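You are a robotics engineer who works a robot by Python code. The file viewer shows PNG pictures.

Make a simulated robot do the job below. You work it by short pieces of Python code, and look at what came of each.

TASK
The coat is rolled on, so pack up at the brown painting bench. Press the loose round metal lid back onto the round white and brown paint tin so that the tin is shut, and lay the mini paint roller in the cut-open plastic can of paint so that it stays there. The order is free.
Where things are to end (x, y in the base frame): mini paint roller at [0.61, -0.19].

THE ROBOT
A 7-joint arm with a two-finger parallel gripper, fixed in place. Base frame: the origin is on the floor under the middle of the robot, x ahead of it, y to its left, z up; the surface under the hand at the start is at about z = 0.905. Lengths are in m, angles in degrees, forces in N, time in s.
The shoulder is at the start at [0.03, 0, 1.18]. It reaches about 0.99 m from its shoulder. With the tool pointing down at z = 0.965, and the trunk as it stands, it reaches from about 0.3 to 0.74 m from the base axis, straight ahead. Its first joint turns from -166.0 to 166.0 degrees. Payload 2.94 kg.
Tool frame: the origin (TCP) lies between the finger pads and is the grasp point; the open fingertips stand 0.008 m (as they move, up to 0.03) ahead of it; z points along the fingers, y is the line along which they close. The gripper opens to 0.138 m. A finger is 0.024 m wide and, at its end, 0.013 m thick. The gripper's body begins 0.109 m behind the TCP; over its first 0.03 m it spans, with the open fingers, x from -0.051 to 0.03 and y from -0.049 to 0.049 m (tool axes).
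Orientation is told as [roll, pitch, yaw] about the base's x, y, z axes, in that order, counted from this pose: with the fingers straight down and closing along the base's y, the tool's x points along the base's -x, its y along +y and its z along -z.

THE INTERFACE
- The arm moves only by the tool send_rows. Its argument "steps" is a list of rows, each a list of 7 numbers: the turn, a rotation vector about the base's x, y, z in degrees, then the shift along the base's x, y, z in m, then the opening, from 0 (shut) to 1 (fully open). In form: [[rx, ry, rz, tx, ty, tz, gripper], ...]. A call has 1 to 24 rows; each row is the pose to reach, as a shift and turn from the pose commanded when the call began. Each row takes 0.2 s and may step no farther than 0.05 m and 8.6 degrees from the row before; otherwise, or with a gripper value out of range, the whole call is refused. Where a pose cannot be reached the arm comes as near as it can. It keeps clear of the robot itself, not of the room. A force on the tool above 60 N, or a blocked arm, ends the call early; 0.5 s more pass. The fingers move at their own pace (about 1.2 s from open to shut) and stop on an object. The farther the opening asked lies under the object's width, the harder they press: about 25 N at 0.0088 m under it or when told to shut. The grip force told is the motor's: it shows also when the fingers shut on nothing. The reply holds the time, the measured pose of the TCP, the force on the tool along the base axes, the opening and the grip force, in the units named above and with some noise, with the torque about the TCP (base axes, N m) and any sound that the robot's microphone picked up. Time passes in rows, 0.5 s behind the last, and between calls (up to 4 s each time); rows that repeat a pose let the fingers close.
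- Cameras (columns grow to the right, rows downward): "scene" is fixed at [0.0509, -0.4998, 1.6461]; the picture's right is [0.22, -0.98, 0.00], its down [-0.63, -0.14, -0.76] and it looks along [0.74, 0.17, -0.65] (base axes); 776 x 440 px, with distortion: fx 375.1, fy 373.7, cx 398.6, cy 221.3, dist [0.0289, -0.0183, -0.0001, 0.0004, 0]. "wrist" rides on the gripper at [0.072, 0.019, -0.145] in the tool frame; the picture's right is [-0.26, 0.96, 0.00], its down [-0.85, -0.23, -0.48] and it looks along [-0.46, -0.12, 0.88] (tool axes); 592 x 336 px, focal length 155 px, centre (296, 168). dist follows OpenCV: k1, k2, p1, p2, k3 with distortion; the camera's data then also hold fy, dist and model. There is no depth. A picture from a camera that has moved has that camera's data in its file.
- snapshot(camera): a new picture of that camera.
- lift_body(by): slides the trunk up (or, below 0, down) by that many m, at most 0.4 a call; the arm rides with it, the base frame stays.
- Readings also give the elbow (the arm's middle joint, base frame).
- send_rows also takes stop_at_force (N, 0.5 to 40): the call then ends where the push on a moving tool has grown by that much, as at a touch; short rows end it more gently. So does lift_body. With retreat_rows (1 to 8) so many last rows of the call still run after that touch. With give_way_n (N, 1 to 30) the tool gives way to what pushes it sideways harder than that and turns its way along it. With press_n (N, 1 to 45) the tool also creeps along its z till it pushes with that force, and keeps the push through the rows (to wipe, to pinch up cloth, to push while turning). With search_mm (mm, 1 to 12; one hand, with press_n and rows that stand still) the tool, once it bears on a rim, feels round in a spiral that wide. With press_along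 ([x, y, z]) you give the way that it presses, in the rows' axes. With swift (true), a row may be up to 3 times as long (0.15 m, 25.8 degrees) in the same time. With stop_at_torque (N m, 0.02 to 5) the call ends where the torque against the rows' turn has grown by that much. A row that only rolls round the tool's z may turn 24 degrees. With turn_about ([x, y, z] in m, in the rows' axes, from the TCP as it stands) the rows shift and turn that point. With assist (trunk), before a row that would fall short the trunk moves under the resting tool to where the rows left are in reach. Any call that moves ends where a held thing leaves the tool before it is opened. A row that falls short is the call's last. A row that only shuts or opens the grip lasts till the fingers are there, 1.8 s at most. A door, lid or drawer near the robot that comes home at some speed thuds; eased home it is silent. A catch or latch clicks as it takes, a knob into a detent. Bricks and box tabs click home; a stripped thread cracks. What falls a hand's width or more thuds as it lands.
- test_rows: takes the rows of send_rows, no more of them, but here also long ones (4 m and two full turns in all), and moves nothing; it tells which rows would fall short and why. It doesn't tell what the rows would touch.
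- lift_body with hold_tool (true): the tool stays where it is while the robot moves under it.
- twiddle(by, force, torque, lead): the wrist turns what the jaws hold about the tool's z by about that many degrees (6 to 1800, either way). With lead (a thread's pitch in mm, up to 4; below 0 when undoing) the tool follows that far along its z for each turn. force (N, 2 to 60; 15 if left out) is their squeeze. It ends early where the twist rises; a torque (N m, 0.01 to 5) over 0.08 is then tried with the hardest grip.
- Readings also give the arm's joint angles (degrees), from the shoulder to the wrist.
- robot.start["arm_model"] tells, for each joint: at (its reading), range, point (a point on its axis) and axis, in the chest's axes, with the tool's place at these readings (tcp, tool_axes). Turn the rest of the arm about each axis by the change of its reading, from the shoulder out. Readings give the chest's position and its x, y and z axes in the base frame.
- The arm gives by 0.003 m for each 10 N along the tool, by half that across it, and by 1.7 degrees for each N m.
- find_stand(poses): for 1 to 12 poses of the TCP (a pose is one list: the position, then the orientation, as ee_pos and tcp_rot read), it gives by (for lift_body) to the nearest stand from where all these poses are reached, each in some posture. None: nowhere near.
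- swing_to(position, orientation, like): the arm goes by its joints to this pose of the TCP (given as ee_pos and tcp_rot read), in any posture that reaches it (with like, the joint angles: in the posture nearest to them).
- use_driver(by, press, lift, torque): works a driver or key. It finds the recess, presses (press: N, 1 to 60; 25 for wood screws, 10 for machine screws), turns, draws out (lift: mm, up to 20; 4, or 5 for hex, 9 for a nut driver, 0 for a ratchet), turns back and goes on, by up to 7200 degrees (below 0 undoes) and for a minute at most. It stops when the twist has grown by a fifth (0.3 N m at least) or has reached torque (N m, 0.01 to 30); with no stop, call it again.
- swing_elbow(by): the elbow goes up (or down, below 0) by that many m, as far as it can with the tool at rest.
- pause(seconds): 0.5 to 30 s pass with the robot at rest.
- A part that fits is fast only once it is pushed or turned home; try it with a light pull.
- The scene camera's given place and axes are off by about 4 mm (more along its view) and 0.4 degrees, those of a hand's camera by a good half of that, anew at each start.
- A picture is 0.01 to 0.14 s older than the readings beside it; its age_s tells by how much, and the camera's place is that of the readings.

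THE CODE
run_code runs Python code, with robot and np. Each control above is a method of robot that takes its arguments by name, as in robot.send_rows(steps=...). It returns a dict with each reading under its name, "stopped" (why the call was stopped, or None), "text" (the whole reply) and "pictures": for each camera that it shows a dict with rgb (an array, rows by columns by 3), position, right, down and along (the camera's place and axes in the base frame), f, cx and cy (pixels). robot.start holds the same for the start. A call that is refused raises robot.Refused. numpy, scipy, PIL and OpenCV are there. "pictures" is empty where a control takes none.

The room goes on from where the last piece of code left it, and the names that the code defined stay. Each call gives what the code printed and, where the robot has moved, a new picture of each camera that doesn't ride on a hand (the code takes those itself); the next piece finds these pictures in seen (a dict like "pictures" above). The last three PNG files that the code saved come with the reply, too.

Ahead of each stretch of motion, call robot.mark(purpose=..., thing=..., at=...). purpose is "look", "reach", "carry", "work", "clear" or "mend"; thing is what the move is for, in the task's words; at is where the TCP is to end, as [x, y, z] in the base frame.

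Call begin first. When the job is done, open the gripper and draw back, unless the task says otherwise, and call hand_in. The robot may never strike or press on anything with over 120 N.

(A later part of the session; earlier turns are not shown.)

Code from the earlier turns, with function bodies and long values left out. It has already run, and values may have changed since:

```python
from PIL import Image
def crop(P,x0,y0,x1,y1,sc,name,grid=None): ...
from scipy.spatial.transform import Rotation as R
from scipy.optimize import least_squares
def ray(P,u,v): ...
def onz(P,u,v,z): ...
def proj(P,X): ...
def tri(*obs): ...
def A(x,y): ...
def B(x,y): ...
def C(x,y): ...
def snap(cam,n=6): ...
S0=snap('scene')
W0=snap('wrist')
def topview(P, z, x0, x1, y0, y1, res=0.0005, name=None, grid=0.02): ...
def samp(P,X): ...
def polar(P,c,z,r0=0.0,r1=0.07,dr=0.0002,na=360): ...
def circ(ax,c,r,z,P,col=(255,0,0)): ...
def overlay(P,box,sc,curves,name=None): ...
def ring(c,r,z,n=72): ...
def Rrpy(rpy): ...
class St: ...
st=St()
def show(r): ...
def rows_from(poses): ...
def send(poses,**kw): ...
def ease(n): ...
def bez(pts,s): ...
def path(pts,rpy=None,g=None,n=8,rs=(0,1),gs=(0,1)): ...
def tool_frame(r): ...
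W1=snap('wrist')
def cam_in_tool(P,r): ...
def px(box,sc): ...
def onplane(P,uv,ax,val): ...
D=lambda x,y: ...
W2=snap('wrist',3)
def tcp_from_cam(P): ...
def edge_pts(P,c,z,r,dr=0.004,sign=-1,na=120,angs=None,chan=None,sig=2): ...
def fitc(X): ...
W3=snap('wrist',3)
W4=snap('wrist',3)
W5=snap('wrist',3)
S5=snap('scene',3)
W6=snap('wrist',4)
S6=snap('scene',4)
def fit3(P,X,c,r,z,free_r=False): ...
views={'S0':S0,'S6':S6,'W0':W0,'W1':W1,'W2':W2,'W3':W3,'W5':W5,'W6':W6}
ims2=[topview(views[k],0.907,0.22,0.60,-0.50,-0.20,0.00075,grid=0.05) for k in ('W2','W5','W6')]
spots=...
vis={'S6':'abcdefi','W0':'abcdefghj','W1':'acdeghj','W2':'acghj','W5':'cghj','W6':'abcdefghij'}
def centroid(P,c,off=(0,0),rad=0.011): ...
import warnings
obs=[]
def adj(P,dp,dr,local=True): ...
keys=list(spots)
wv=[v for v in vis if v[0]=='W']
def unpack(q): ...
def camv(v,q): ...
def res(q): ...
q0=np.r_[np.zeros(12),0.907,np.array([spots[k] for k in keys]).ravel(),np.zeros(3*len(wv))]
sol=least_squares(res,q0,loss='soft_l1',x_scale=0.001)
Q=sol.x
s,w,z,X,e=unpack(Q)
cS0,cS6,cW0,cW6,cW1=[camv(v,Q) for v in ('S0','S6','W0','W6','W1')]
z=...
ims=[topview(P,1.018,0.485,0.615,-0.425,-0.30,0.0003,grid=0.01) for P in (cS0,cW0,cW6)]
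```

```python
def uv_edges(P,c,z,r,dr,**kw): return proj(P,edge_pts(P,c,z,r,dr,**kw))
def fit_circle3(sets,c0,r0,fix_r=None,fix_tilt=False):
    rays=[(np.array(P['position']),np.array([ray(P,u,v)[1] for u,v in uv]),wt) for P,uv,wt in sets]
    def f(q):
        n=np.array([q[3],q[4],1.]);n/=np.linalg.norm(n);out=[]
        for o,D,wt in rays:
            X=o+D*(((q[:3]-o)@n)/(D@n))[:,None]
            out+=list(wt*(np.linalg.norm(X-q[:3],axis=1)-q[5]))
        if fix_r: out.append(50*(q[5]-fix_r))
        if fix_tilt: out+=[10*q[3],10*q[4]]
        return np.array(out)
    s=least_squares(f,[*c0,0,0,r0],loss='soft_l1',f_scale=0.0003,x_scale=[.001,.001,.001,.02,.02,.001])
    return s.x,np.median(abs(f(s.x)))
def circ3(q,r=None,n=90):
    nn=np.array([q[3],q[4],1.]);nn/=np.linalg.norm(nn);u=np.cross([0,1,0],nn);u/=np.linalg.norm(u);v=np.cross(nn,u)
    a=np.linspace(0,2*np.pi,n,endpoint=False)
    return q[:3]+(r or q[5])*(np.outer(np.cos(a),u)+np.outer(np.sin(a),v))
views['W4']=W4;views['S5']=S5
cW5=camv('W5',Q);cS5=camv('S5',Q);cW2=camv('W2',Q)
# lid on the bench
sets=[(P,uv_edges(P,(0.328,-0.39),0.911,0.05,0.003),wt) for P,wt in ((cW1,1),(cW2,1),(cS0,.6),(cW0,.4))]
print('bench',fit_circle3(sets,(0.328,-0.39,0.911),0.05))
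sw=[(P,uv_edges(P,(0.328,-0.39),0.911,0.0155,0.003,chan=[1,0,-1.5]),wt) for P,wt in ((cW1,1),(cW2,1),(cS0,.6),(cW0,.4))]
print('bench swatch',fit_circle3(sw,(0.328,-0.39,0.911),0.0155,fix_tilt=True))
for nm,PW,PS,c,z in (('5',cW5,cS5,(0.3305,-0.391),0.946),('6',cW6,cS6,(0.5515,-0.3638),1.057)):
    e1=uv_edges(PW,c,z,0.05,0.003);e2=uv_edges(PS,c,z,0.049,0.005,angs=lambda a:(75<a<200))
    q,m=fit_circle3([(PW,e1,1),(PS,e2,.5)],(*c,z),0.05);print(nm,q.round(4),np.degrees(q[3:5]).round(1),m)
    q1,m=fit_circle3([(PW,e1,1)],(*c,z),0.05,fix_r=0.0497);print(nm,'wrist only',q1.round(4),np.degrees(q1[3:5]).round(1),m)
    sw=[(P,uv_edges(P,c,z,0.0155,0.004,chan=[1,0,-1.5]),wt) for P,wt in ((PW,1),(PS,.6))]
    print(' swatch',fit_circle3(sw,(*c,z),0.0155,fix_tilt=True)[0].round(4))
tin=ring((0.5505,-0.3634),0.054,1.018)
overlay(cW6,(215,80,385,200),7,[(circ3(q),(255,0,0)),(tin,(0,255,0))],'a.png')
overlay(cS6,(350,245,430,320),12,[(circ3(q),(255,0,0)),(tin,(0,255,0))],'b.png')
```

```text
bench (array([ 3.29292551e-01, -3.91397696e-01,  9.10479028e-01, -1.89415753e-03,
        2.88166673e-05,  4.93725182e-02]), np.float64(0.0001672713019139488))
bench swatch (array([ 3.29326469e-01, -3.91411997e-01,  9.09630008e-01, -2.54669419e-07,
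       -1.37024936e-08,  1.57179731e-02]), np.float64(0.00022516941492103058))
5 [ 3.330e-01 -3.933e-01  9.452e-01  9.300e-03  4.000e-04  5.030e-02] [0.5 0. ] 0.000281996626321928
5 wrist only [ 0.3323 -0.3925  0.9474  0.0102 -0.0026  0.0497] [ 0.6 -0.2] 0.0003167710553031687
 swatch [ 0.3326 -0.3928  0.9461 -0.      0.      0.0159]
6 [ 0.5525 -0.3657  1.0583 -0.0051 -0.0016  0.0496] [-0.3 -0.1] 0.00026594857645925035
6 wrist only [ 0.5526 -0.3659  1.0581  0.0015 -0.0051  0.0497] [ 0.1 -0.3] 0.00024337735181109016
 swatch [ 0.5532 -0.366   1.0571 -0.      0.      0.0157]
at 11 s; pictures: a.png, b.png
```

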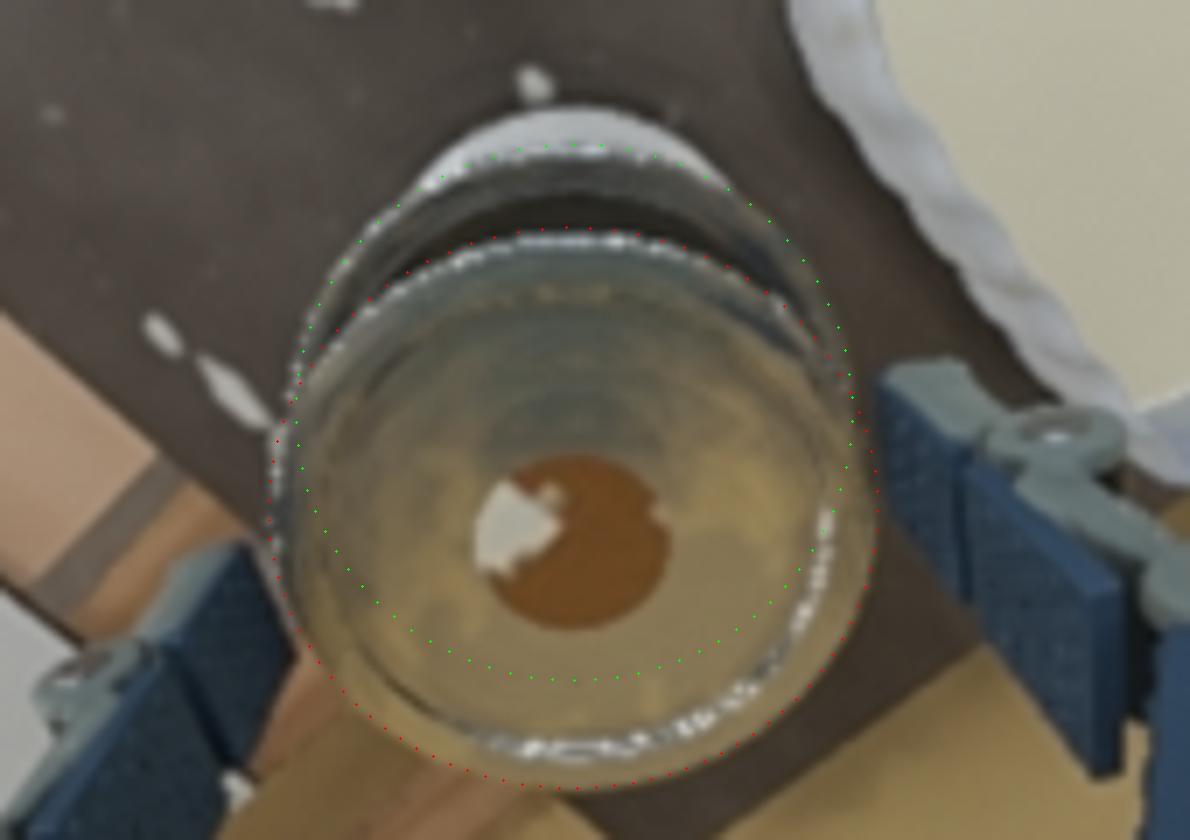

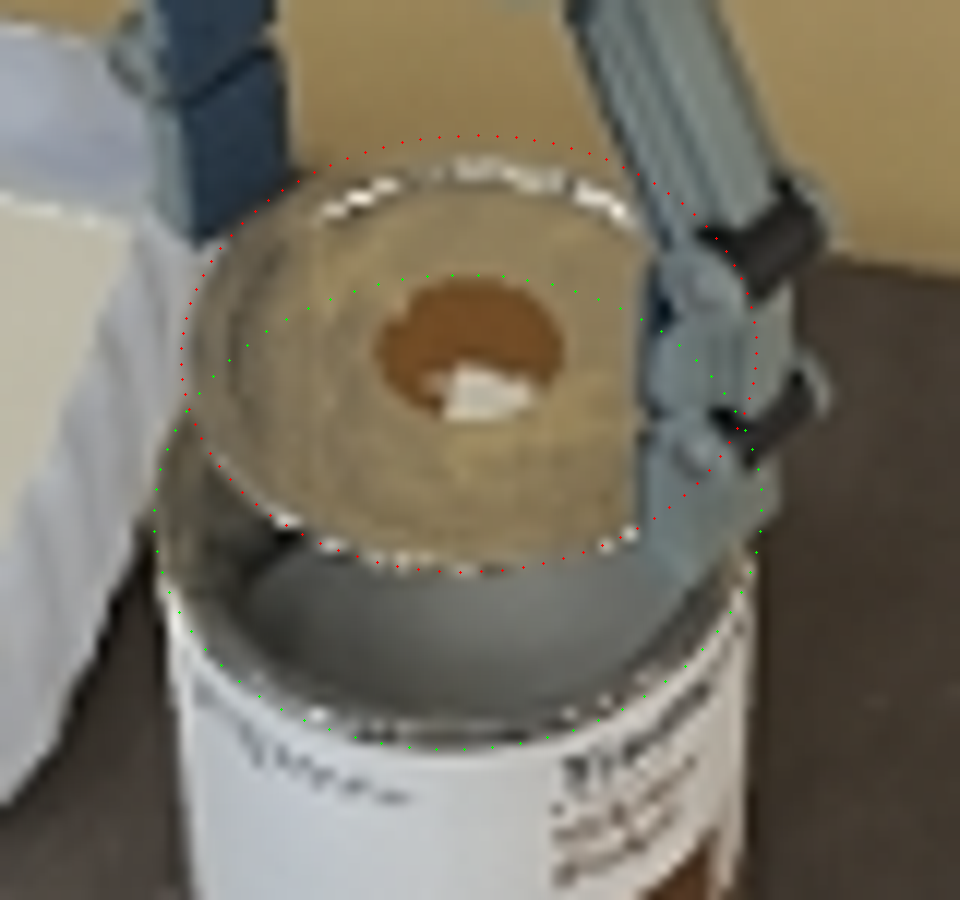

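```python
np.set_printoptions(suppress=True,precision=4)
r=send(path([st.p+[-0.0022,0.0022,-0.029]],n=4))
W7=snap('wrist',4); r7=r; S7=snap('scene',4)
views['W7']=W7;views['S7']=S7;cW7=camv('W7',Q);cS7=camv('S7',Q)
print(tcp_from_cam(W7),st.p)
c=(0.5505,-0.3634);z=1.029
sw=[(P,uv_edges(P,c,z,0.0155,0.004,chan=[1,0,-1.5]),wt) for P,wt in ((cW7,1),(cS7,.6))]
qs=fit_circle3(sw,(*c,z),0.0155,fix_tilt=True)[0];print(qs)
lid=ring(qs[:2],0.0497,qs[2]+0.001)
overlay(cW7,(215,80,385,200),7,[(lid,(255,0,0)),(tin,(0,255,0))],'a.png')
overlay(cS7,(350,245,430,320),12,[(lid,(255,0,0)),(tin,(0,255,0))],'b.png')
```

```text
{'time_s': 12.0, 'ee_pos': [0.5496, -0.3611, 1.0489], 'tcp_rot': [-0.2, -0.1, -30.0], 'force': [-0.2, 0.7, -0.3], 'moment': [0.0, 0.0, 0.02], 'grip_width': 0.1026, 'gripper_force': 21.6, 'joint angles': [26.4, 48.4, -16.6, 60.6, 12.8, 72.5, -11.4], 'stopped': None}
  > joints allow a turn about the tool's z of: [200.0, -180.0]
(array([ 0.5503, -0.3619,  1.0509]), array([ -0.04,  -0.11, -30.04])) [ 0.5488 -0.3618  1.049 ]
[ 0.5527 -0.3642  1.0298 -0.      0.      0.0159]
at 12 s; pictures: scene, a.png, b.png
```

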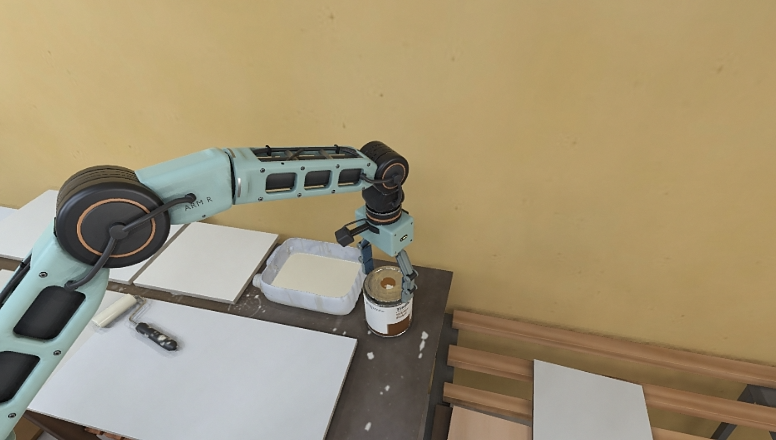

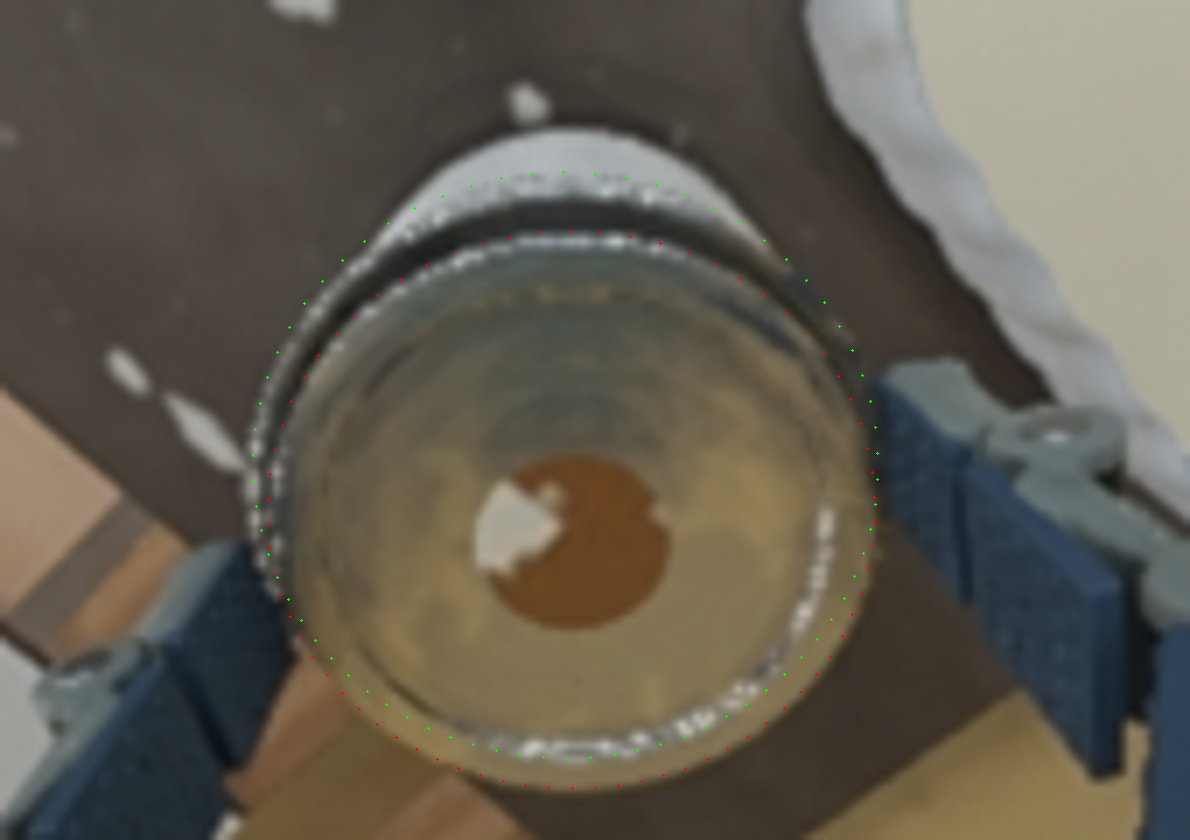

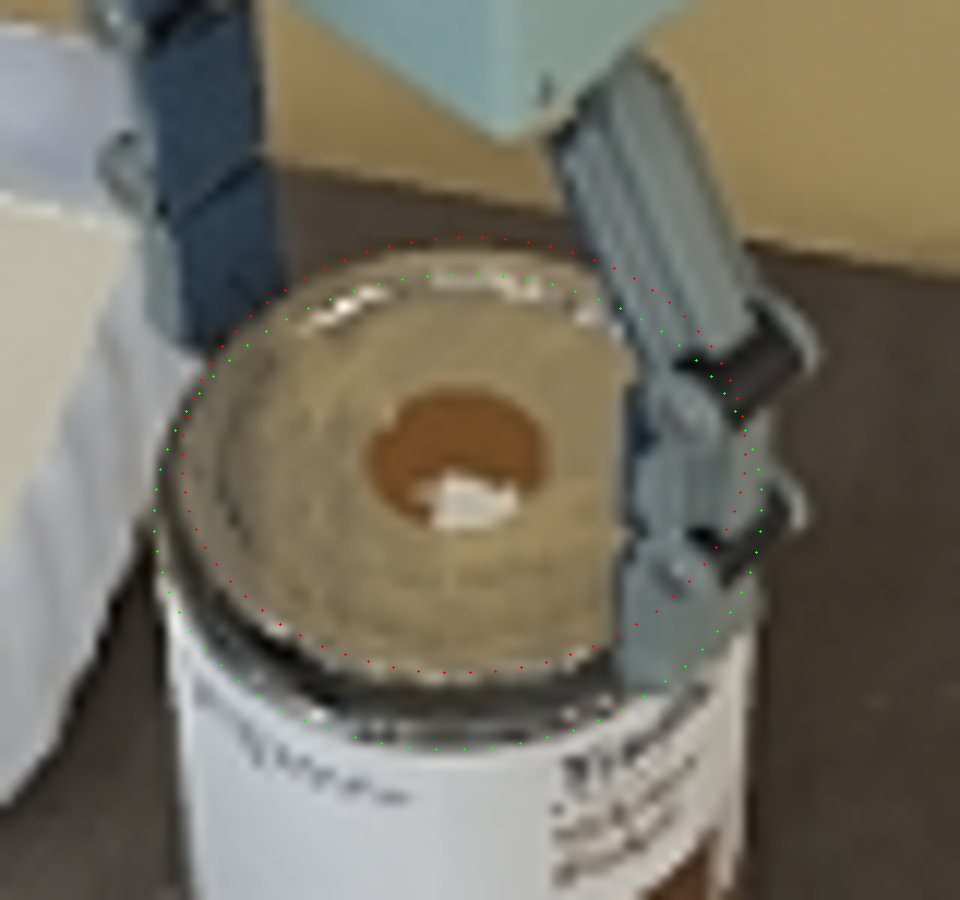

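```python
def relocate(Praw,ks='abcdefghi'):
    s,w,z,X,e=unpack(Q);P=adj(Praw,w[:3],w[3:]);ob=[]
    for k in ks:
        try: c=centroid(P,X[keys.index(k)])
        except Exception: continue
        if np.linalg.norm(c-X[keys.index(k)])<0.004: ob.append((k,proj(P,[*c,0.907])[0]))
    def f(q):
        P2=adj(P,q[:3],q[3:])
        return np.r_[np.concatenate([(proj(P2,[*X[keys.index(k)],z])[0]-uv)/0.1 for k,uv in ob]),q[:3]/0.001,q[3:]/np.radians(0.1)]
    so=least_squares(f,np.zeros(6),loss='soft_l1',x_scale=0.001)
    P2=adj(P,so.x[:3],so.x[3:]);print('reloc',[k for k,_ in ob],P2['position']-P['position'],np.degrees(so.x[3:]),np.abs(f(so.x)[:-6]).max()*.1)
    return P2
cW7=relocate(W7)
sw=[(P,uv_edges(P,c,z,0.0155,0.004,chan=[1,0,-1.5]),wt) for P,wt in ((cW7,1),(cS7,.6))]
qs=fit_circle3(sw,(*c,z),0.0155,fix_tilt=True)[0];print(qs)
e1=uv_edges(cW7,qs[:2],1.029,0.05,0.002)
q1,m=fit_circle3([(cW7,e1,1)],(*c,z),0.05,fix_r=0.0496,fix_tilt=True);print(q1)
lid=ring(q1[:2],0.0496,q1[2])
overlay(cW7,(215,80,385,200),7,[(lid,(255,0,0)),(tin,(0,255,0))],'a.png')
overlay(cS7,(350,245,430,320),12,[(lid,(255,0,0)),(tin,(0,255,0))],'b.png')
```

```text
reloc ['a', 'b', 'c', 'd', 'e', 'f', 'g', 'h'] [-0.0016  0.0003 -0.0009] [ 0.04   -0.018  -0.0509] 0.07420028205714857
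[ 0.5511 -0.3633  1.0299 -0.      0.      0.0157]
[ 0.5514 -0.3637  1.0298 -0.      0.      0.0496]
at 12 s; pictures: a.png, b.png
```

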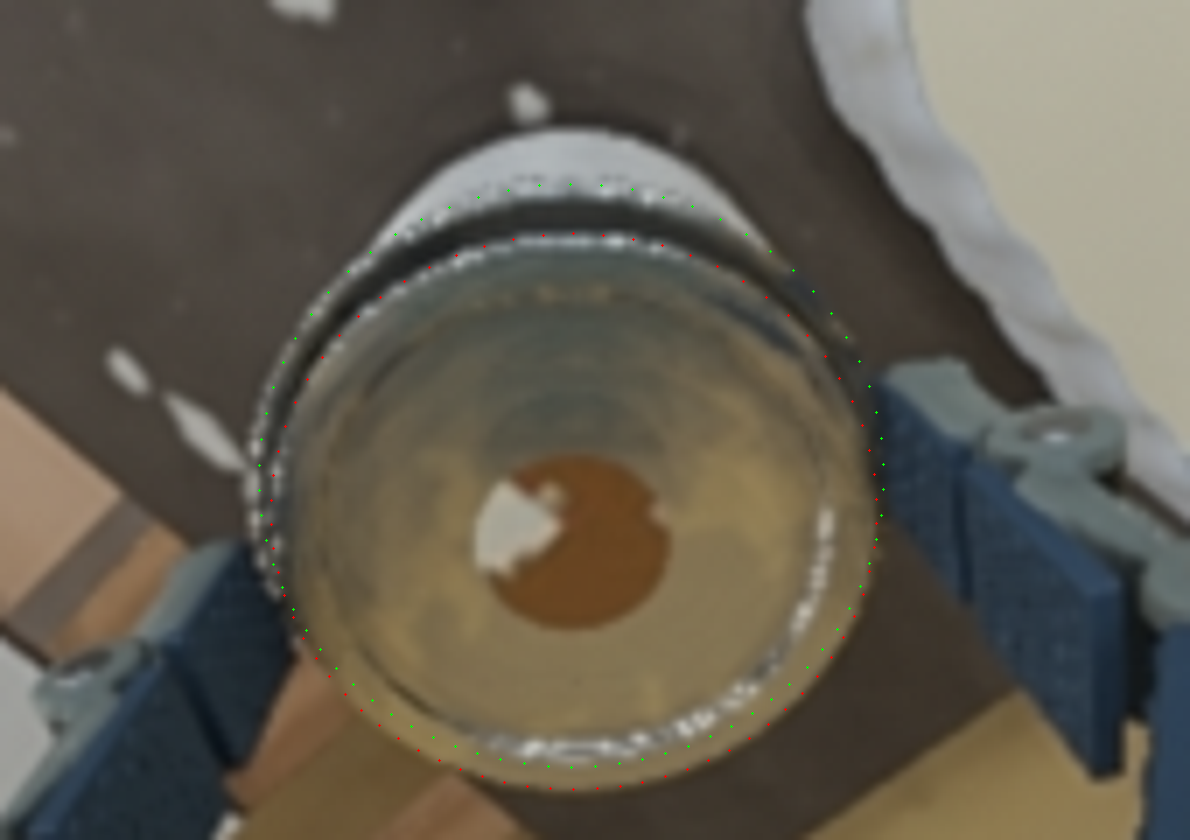

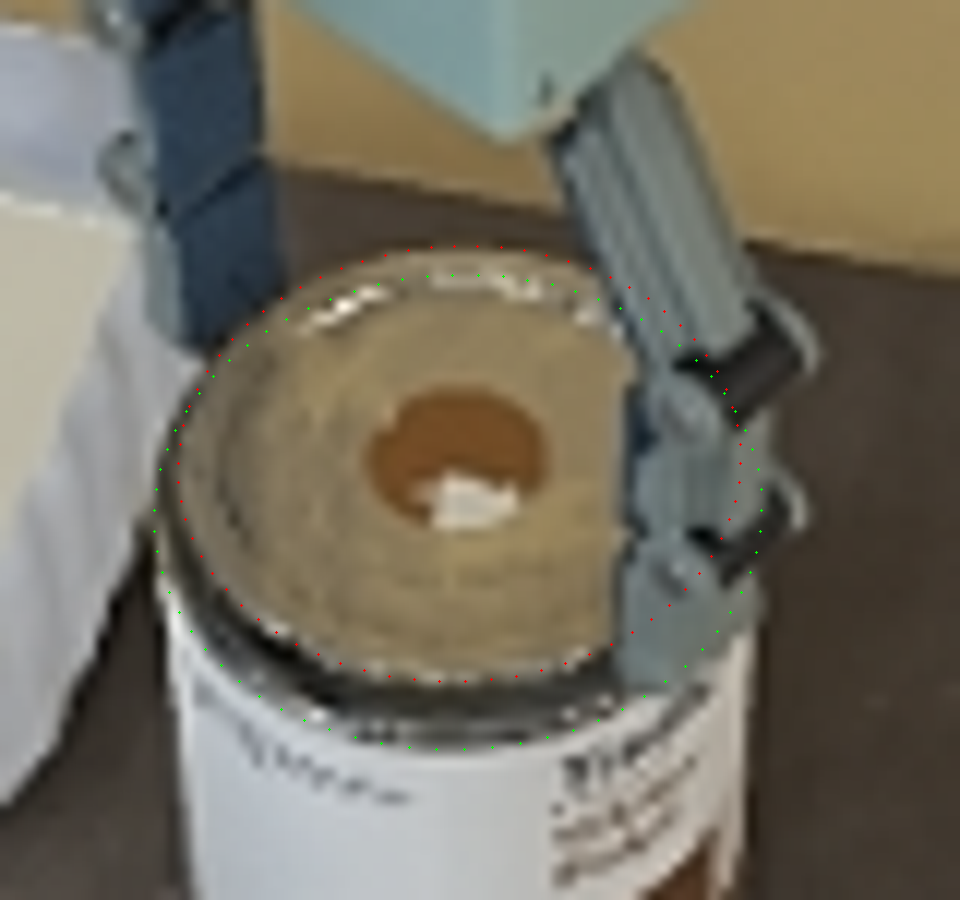

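```python
p0=st.p.copy(); pxy=p0+[-0.0008,-0.0002,0]
robot.mark(purpose='carry',thing='round metal lid',at=[0.548,-0.362,1.04])
ps=[(pxy+[0,0,-d],st.R,st.g) for d in (0.003,0.005,0.007,0.0085,0.010,0.0115,0.013,0.0145,0.016,0.0175)]
r=send(ps,stop_at_force=4)
W8=snap('wrist',4); r8=r; S8=snap('scene',4)
def lidfit(W,S,z,c=(0.5505,-0.3634)):
    s,w,_,_,_=unpack(Q)
    cW=relocate(W);cS=adj(S,s[:3],s[3:])
    sw=[(P,uv_edges(P,c,z,0.0155,0.004,chan=[1,0,-1.5]),wt) for P,wt in ((cW,1),(cS,.6))]
    qs=fit_circle3(sw,(*c,z),0.0155,fix_tilt=True)[0];print('swatch',qs)
    lid=ring(qs[:2],0.0496,qs[2])
    overlay(cW,(215,80,385,200),7,[(lid,(255,0,0)),(tin,(0,255,0))],'a.png')
    overlay(cS,(350,245,430,320),12,[(lid,(255,0,0)),(tin,(0,255,0))],'b.png')
    return cW,cS
cW8,cS8=lidfit(W8,S8,1.021)
```

```text
{'time_s': 13.0, 'ee_pos': [0.5483, -0.3612, 1.047], 'tcp_rot': [-0.2, -0.1, -30.0], 'force': [-1.1, 2.1, 1.5], 'moment': [0.03, -0.03, 0.01], 'grip_width': 0.1026, 'gripper_force': 22.2, 'joint angles': [26.5, 48.5, -16.5, 60.8, 12.9, 72.2, -11.5], 'stopped': "stopped in row 3: the force on the tool changed by as much as was asked; the commanded pose now lies on the row's line, as far along as the tool got"}
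  > joints allow a turn about the tool's z of: [200.0, -180.0]
  > stopped in row 3: the force on the tool changed by as much as was asked; the commanded pose now lies on the row's line, as far along as the tool got
reloc ['a', 'b', 'c', 'd', 'e', 'f', 'g', 'h'] [-0.0005 -0.0004 -0.0004] [ 0.0024 -0.0256 -0.0064] 0.1125127221018829
swatch [ 0.5517 -0.3642  1.0243 -0.      0.      0.0157]
at 13 s; pictures: scene, a.png, b.png
```

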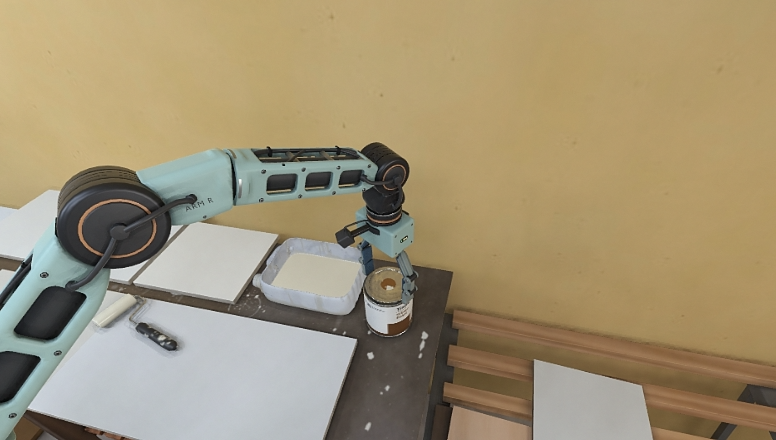

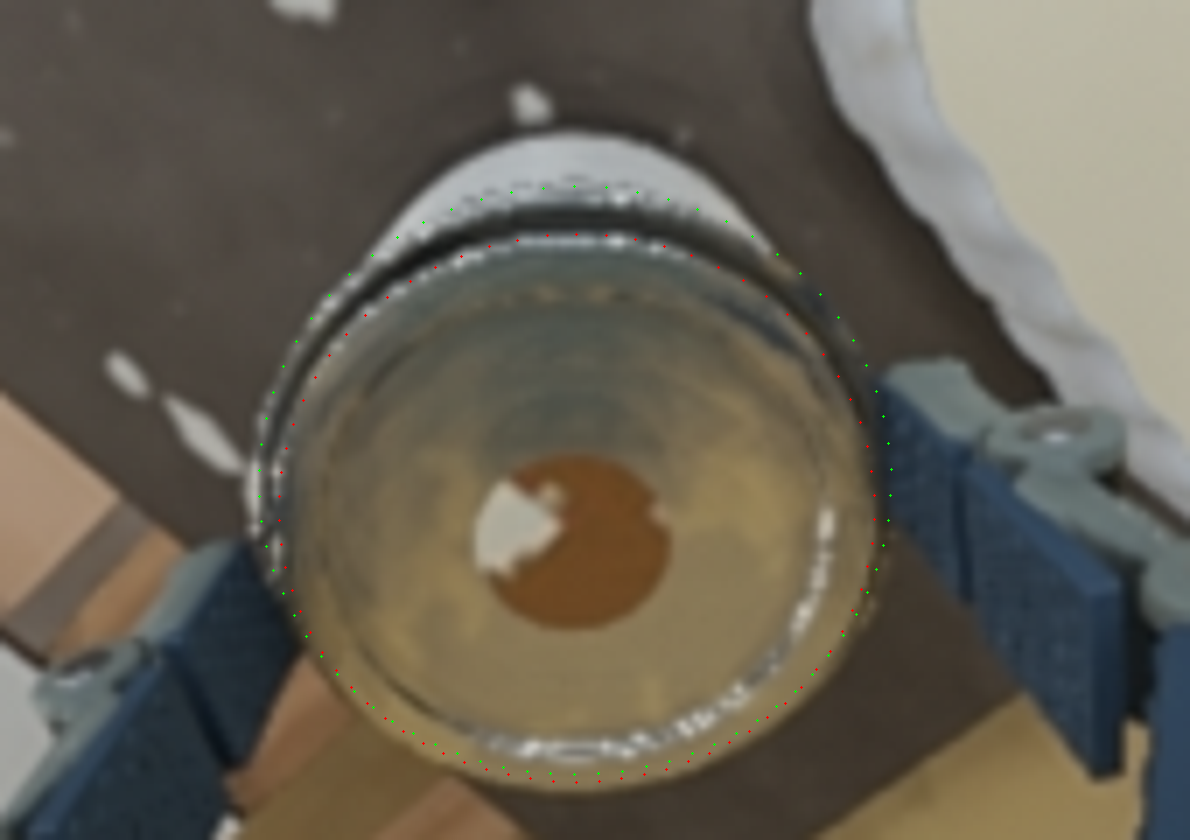

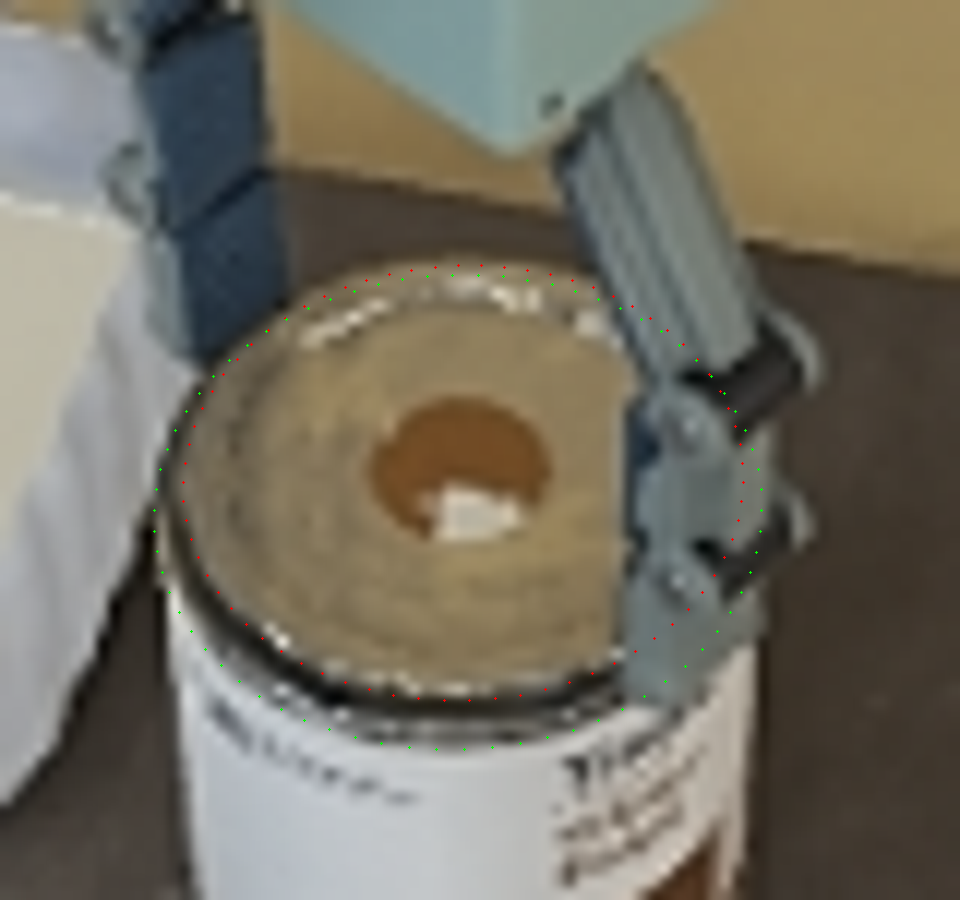

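```python
c=(0.5505,-0.3634)
e1=uv_edges(cW8,(0.551,-0.364),1.027,0.0497,0.002)
print('lid',fit_circle3([(cW8,e1,1)],(*c,1.027),0.05,fix_r=0.0496))
rowsI=[]
for P,z in ((cS0,1.018),(cS0,1.021),(cW6,1.020),(cW7,1.020),(cW8,1.020),(cW0,1.020)):
    I,rs,a=polar(P,c,z,0.040,0.062,0.00015,1080)
    I=np.nan_to_num(I).clip(0,255).astype(np.uint8)[::-1].copy()
    for rr in (0.045,0.05,0.055,0.06):
        I[int(round((0.062-rr)/0.00015))-1,::6]=(255,0,0)
    I[:,::90]=(0,0,255)
    rowsI.append(I);rowsI.append(np.zeros((4,1080,3),np.uint8))
Image.fromarray(np.vstack(rowsI)).save('a.png')
ims=[topview(P,0.909,0.485,0.615,-0.425,-0.30,0.0003,grid=0.01) for P in (cS0,cW1,cW6)]
Image.fromarray(np.hstack(ims)).save('b.png')
crop(W1,340,170,480,260,8,'c.png')
```

```text
lid (array([ 0.5508, -0.3643,  1.0272, -0.0157, -0.0019,  0.0496]), np.float64(0.0002000359721965883))
at 13 s; pictures: a.png, b.png, c.png
```

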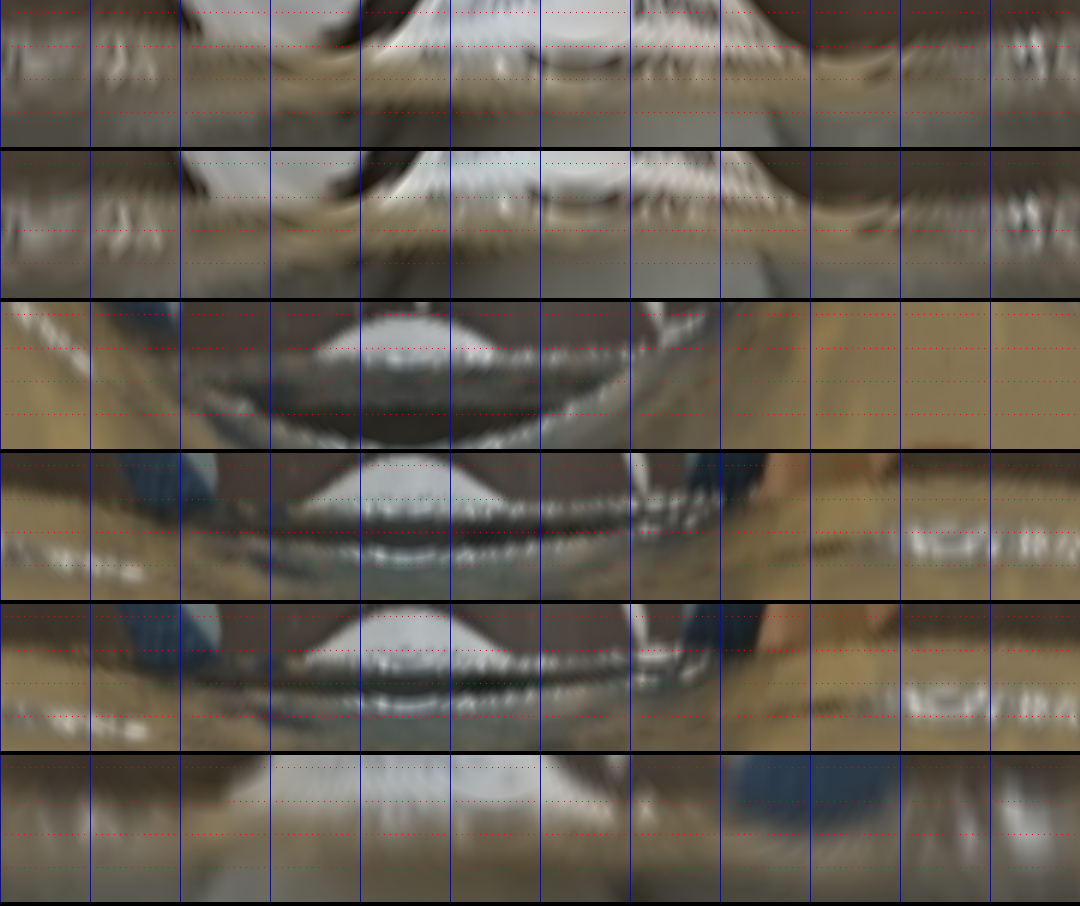

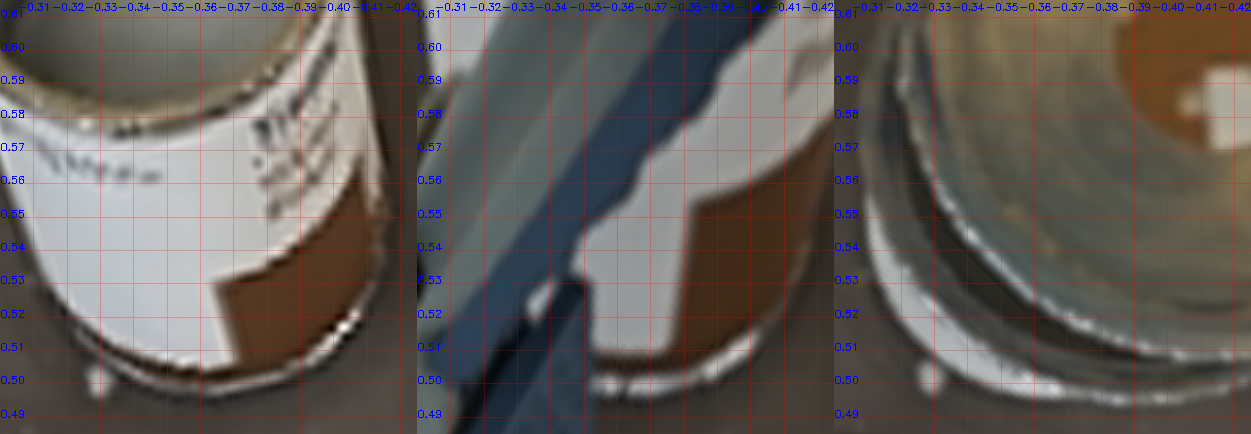

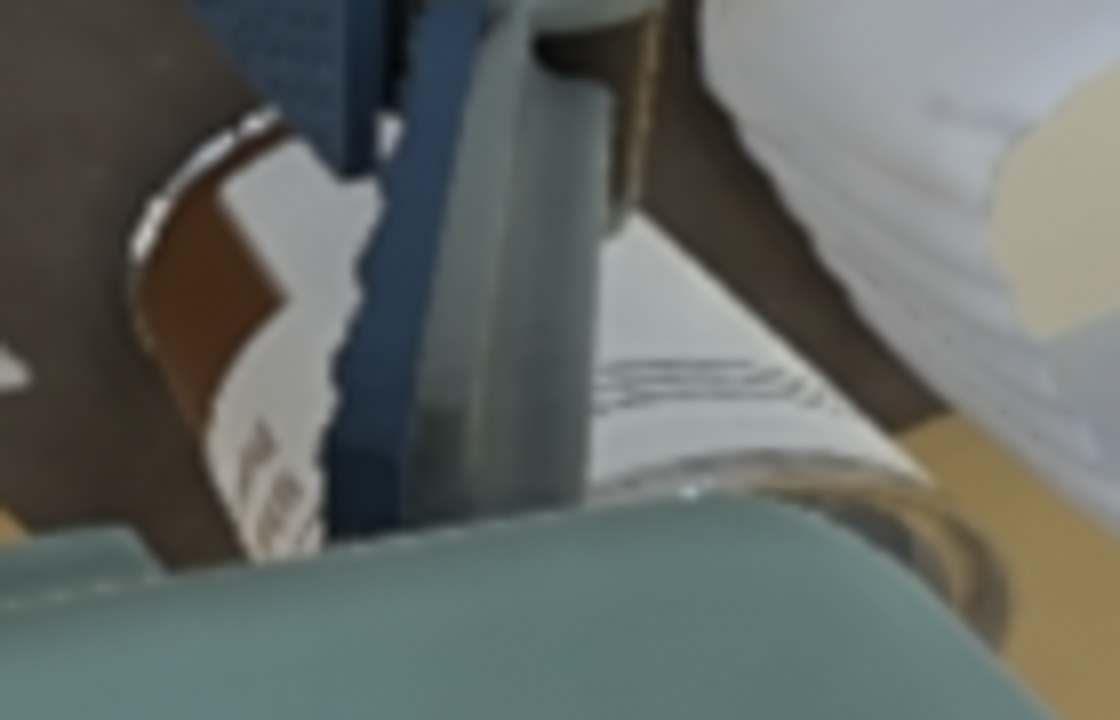

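```python
st.R=Rrpy([0,0,-30])
robot.mark(purpose='work',thing='round metal lid',at=[0.548,-0.3615,1.041])
ps=[(st.p+[-0.0003,0.0006,0],st.R,st.g)]*6
r=send(ps,press_n=25)
W9=snap('wrist',4); r9=r; S9=snap('scene',4)
cW9,cS9=lidfit(W9,S9,1.022)
e1=uv_edges(cW9,(0.551,-0.364),1.023,0.0497,0.003)
print('lid',fit_circle3([(cW9,e1,1)],(*c,1.023),0.05,fix_r=0.0496))
```

```text
{'time_s': 14.4, 'ee_pos': [0.5483, -0.3618, 1.044], 'tcp_rot': [-0.1, -0.9, -30.0], 'force': [-0.4, 4.1, 24.6], 'moment': [0.1, -0.06, -0.01], 'grip_width': 0.1026, 'gripper_force': 22.5, 'joint angles': [26.5, 48.5, -16.3, 61.8, 13.0, 70.7, -11.7], 'stopped': None}
  > mean force: [-0.04, 2.93, 18.44]
  > joints allow a turn about the tool's z of: [200.0, -180.0]
  > heard: snap
reloc ['a', 'b', 'c', 'd', 'e', 'f', 'g', 'h'] [-0.002 -0.    -0.001] [ 0.0252  0.005  -0.109 ] 0.08771046575105856
swatch [ 0.5508 -0.3636  1.0255 -0.      0.      0.0157]
lid (array([ 0.5505, -0.3642,  1.0258, -0.021 , -0.0008,  0.0496]), np.float64(0.0001898910052172617))
at 14 s; pictures: scene, a.png, b.png
```

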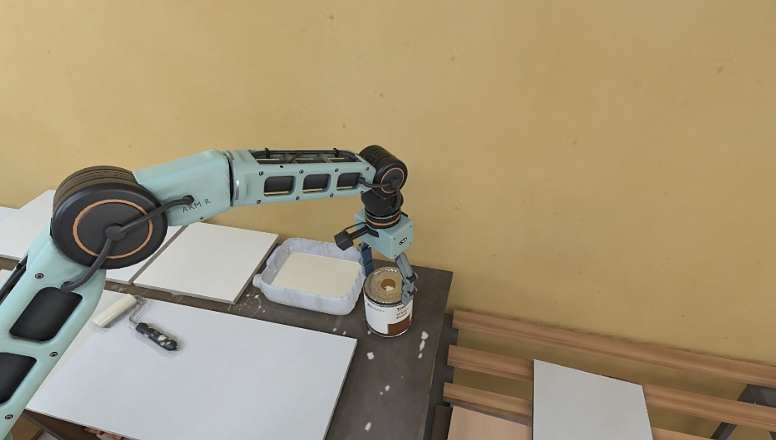

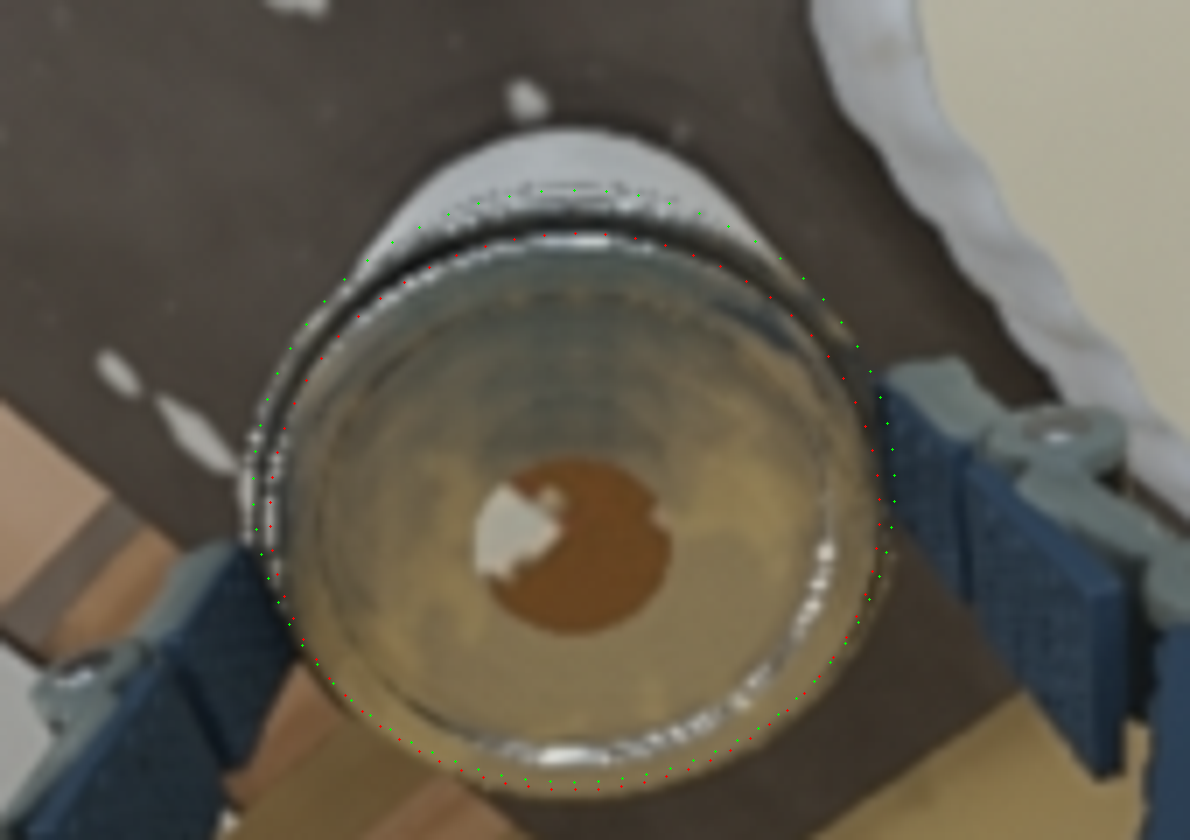

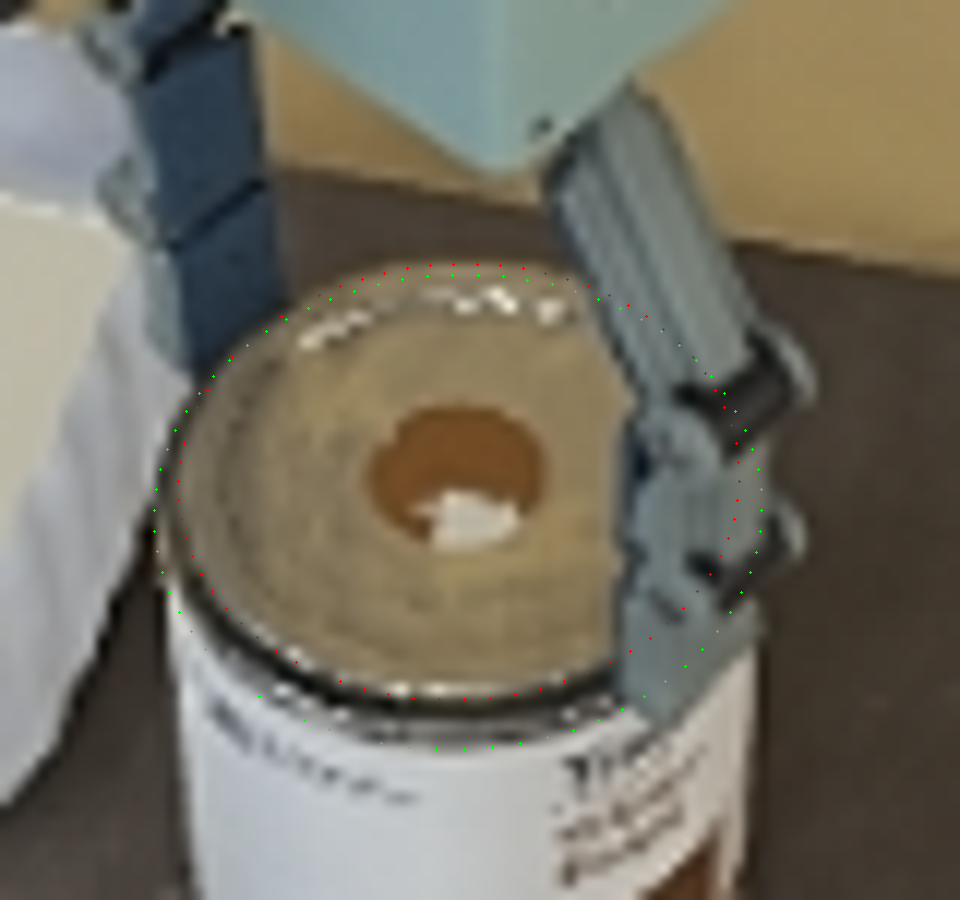

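```python
st.R=Rrpy([0,0,-30]); p0=st.p.copy()
robot.mark(purpose='work',thing='round metal lid',at=[0.548,-0.3618,1.045])
ps=[(p0+[0,0,d],st.R,st.g) for d in (0.003,0.006,0.008,0.0087,0.0087,0.0087)]
r=send(ps)
W10=snap('wrist',4); r10=r; S10=snap('scene',4)
cW10,cS10=lidfit(W10,S10,1.025)
e1=uv_edges(cW10,(0.551,-0.364),1.025,0.0497,0.003)
print('lid',fit_circle3([(cW10,e1,1)],(*c,1.025),0.05,fix_r=0.0496))
```

```text
{'time_s': 15.7, 'ee_pos': [0.5484, -0.3619, 1.0441], 'tcp_rot': [0.0, -0.7, -29.9], 'force': [1.6, 3.2, 8.9], 'moment': [-0.03, -0.06, 0.0], 'grip_width': 0.1026, 'gripper_force': 22.6, 'joint angles': [26.5, 48.3, -16.3, 61.8, 12.9, 71.0, -11.7], 'stopped': None}
  > mean force: [0.05, 2.64, 9.88]
  > joints allow a turn about the tool's z of: [200.0, -180.0]
reloc ['a', 'b', 'c', 'd', 'e', 'f', 'g', 'h'] [-0.0009  0.0002 -0.0012] [ 0.0238  0.0074 -0.077 ] 0.11054502396856947
swatch [ 0.5507 -0.3634  1.0259 -0.      0.      0.0157]
lid (array([ 0.5505, -0.3641,  1.026 , -0.0365,  0.0063,  0.0496]), np.float64(0.00026262078227904523))
at 16 s; pictures: scene, a.png, b.png
```

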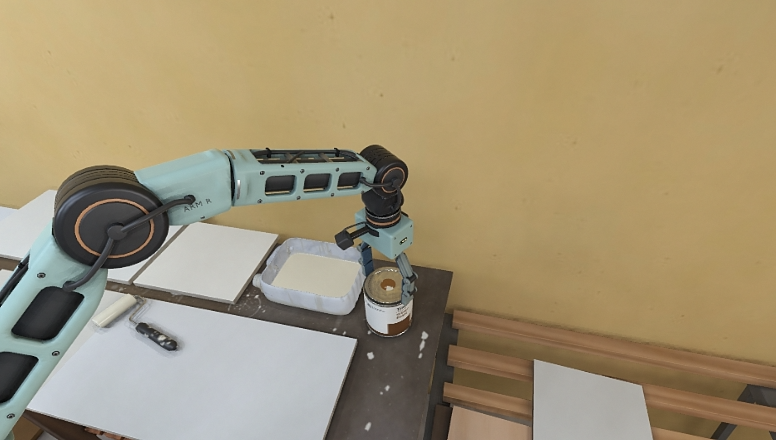

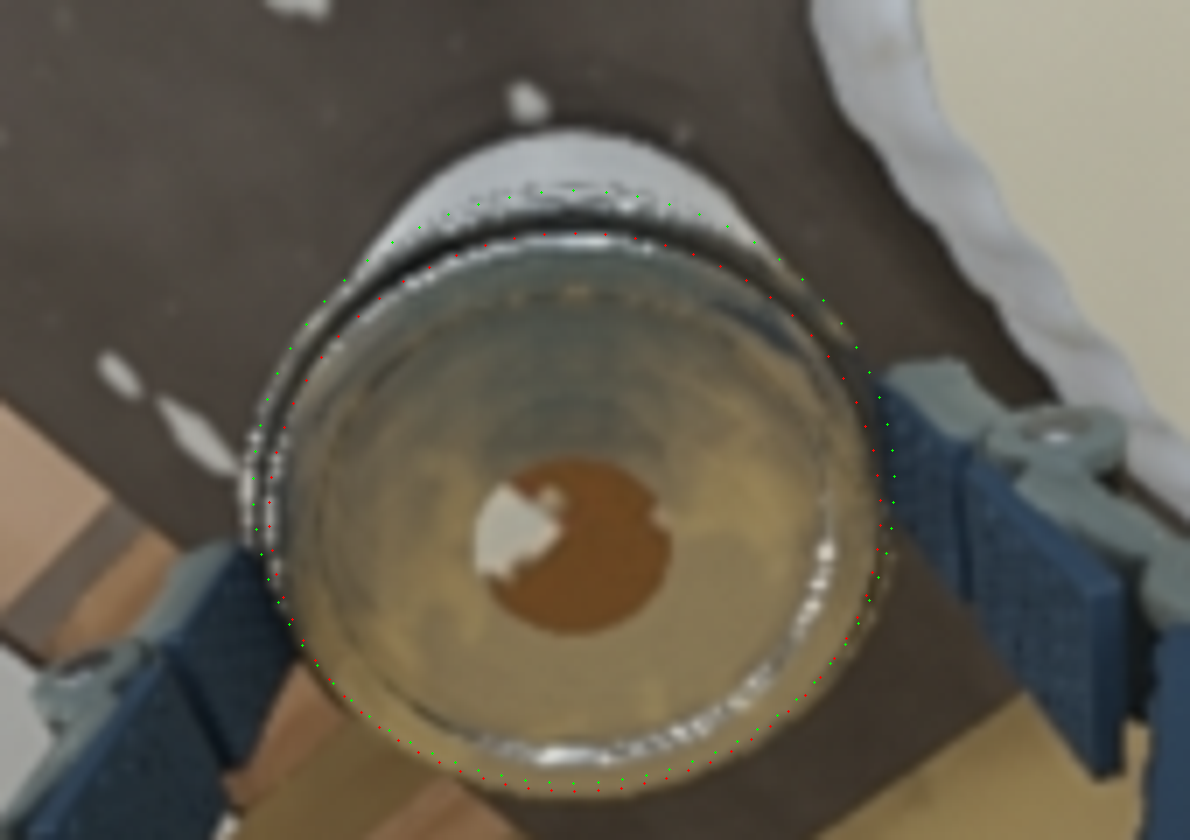

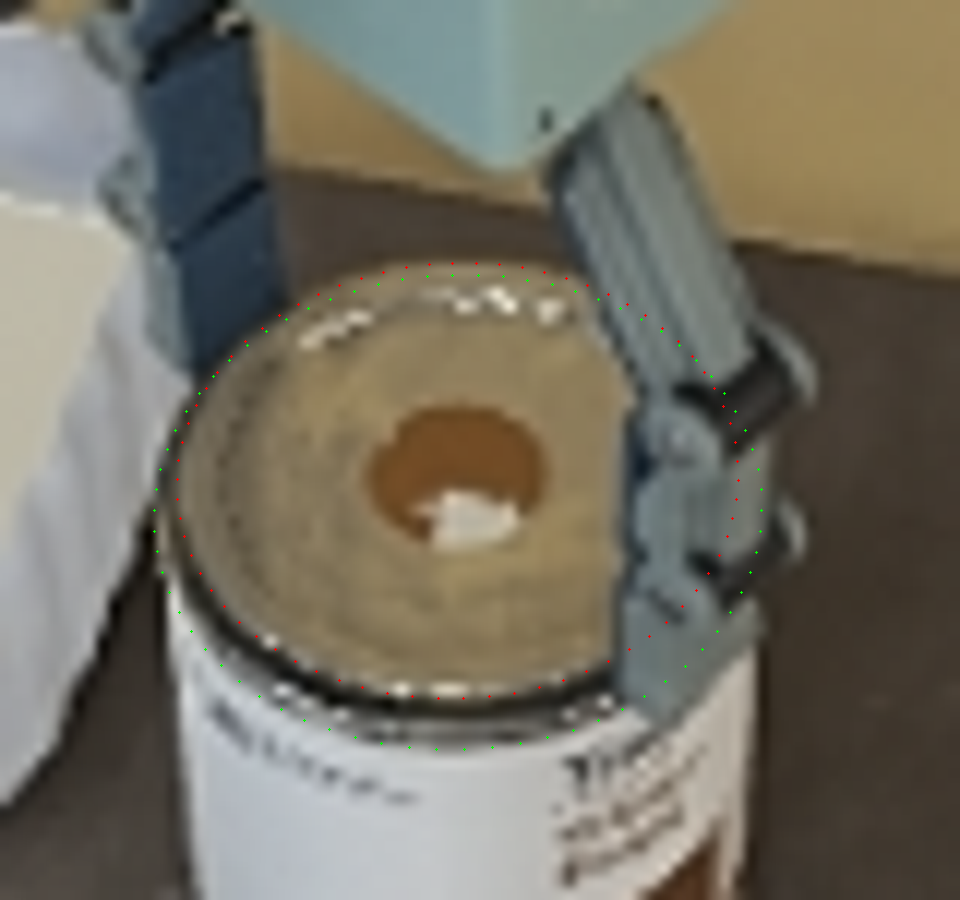

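```python
p0=st.p.copy()
ps=[(p0+[0,0,d],st.R,st.g) for d in (0.003,0.0055,0.007,0.007,0.007)]
r=send(ps)
W11=snap('wrist',4); r11=r; S11=snap('scene',4)
cW11,cS11=lidfit(W11,S11,1.025)
```

```text
{'time_s': 16.8, 'ee_pos': [0.5477, -0.3614, 1.0433], 'tcp_rot': [0.1, -0.2, -30.1], 'force': [0.5, 0.4, -3.2], 'moment': [0.11, -0.17, 0.0], 'grip_width': 0.1026, 'gripper_force': 22.3, 'joint angles': [26.6, 48.3, -16.3, 61.7, 12.8, 71.4, -11.7], 'stopped': None}
  > mean force: [0.76, 0.69, -2.06]
  > joints allow a turn about the tool's z of: [200.0, -180.0]
reloc ['a', 'b', 'c', 'd', 'e', 'f', 'g', 'h'] [-0.0003 -0.0018 -0.0008] [-0.0432  0.0006 -0.069 ] 0.11033991528104536
swatch [ 0.5499 -0.3646  1.0256 -0.      0.      0.0156]
at 17 s; pictures: scene, a.png, b.png
```

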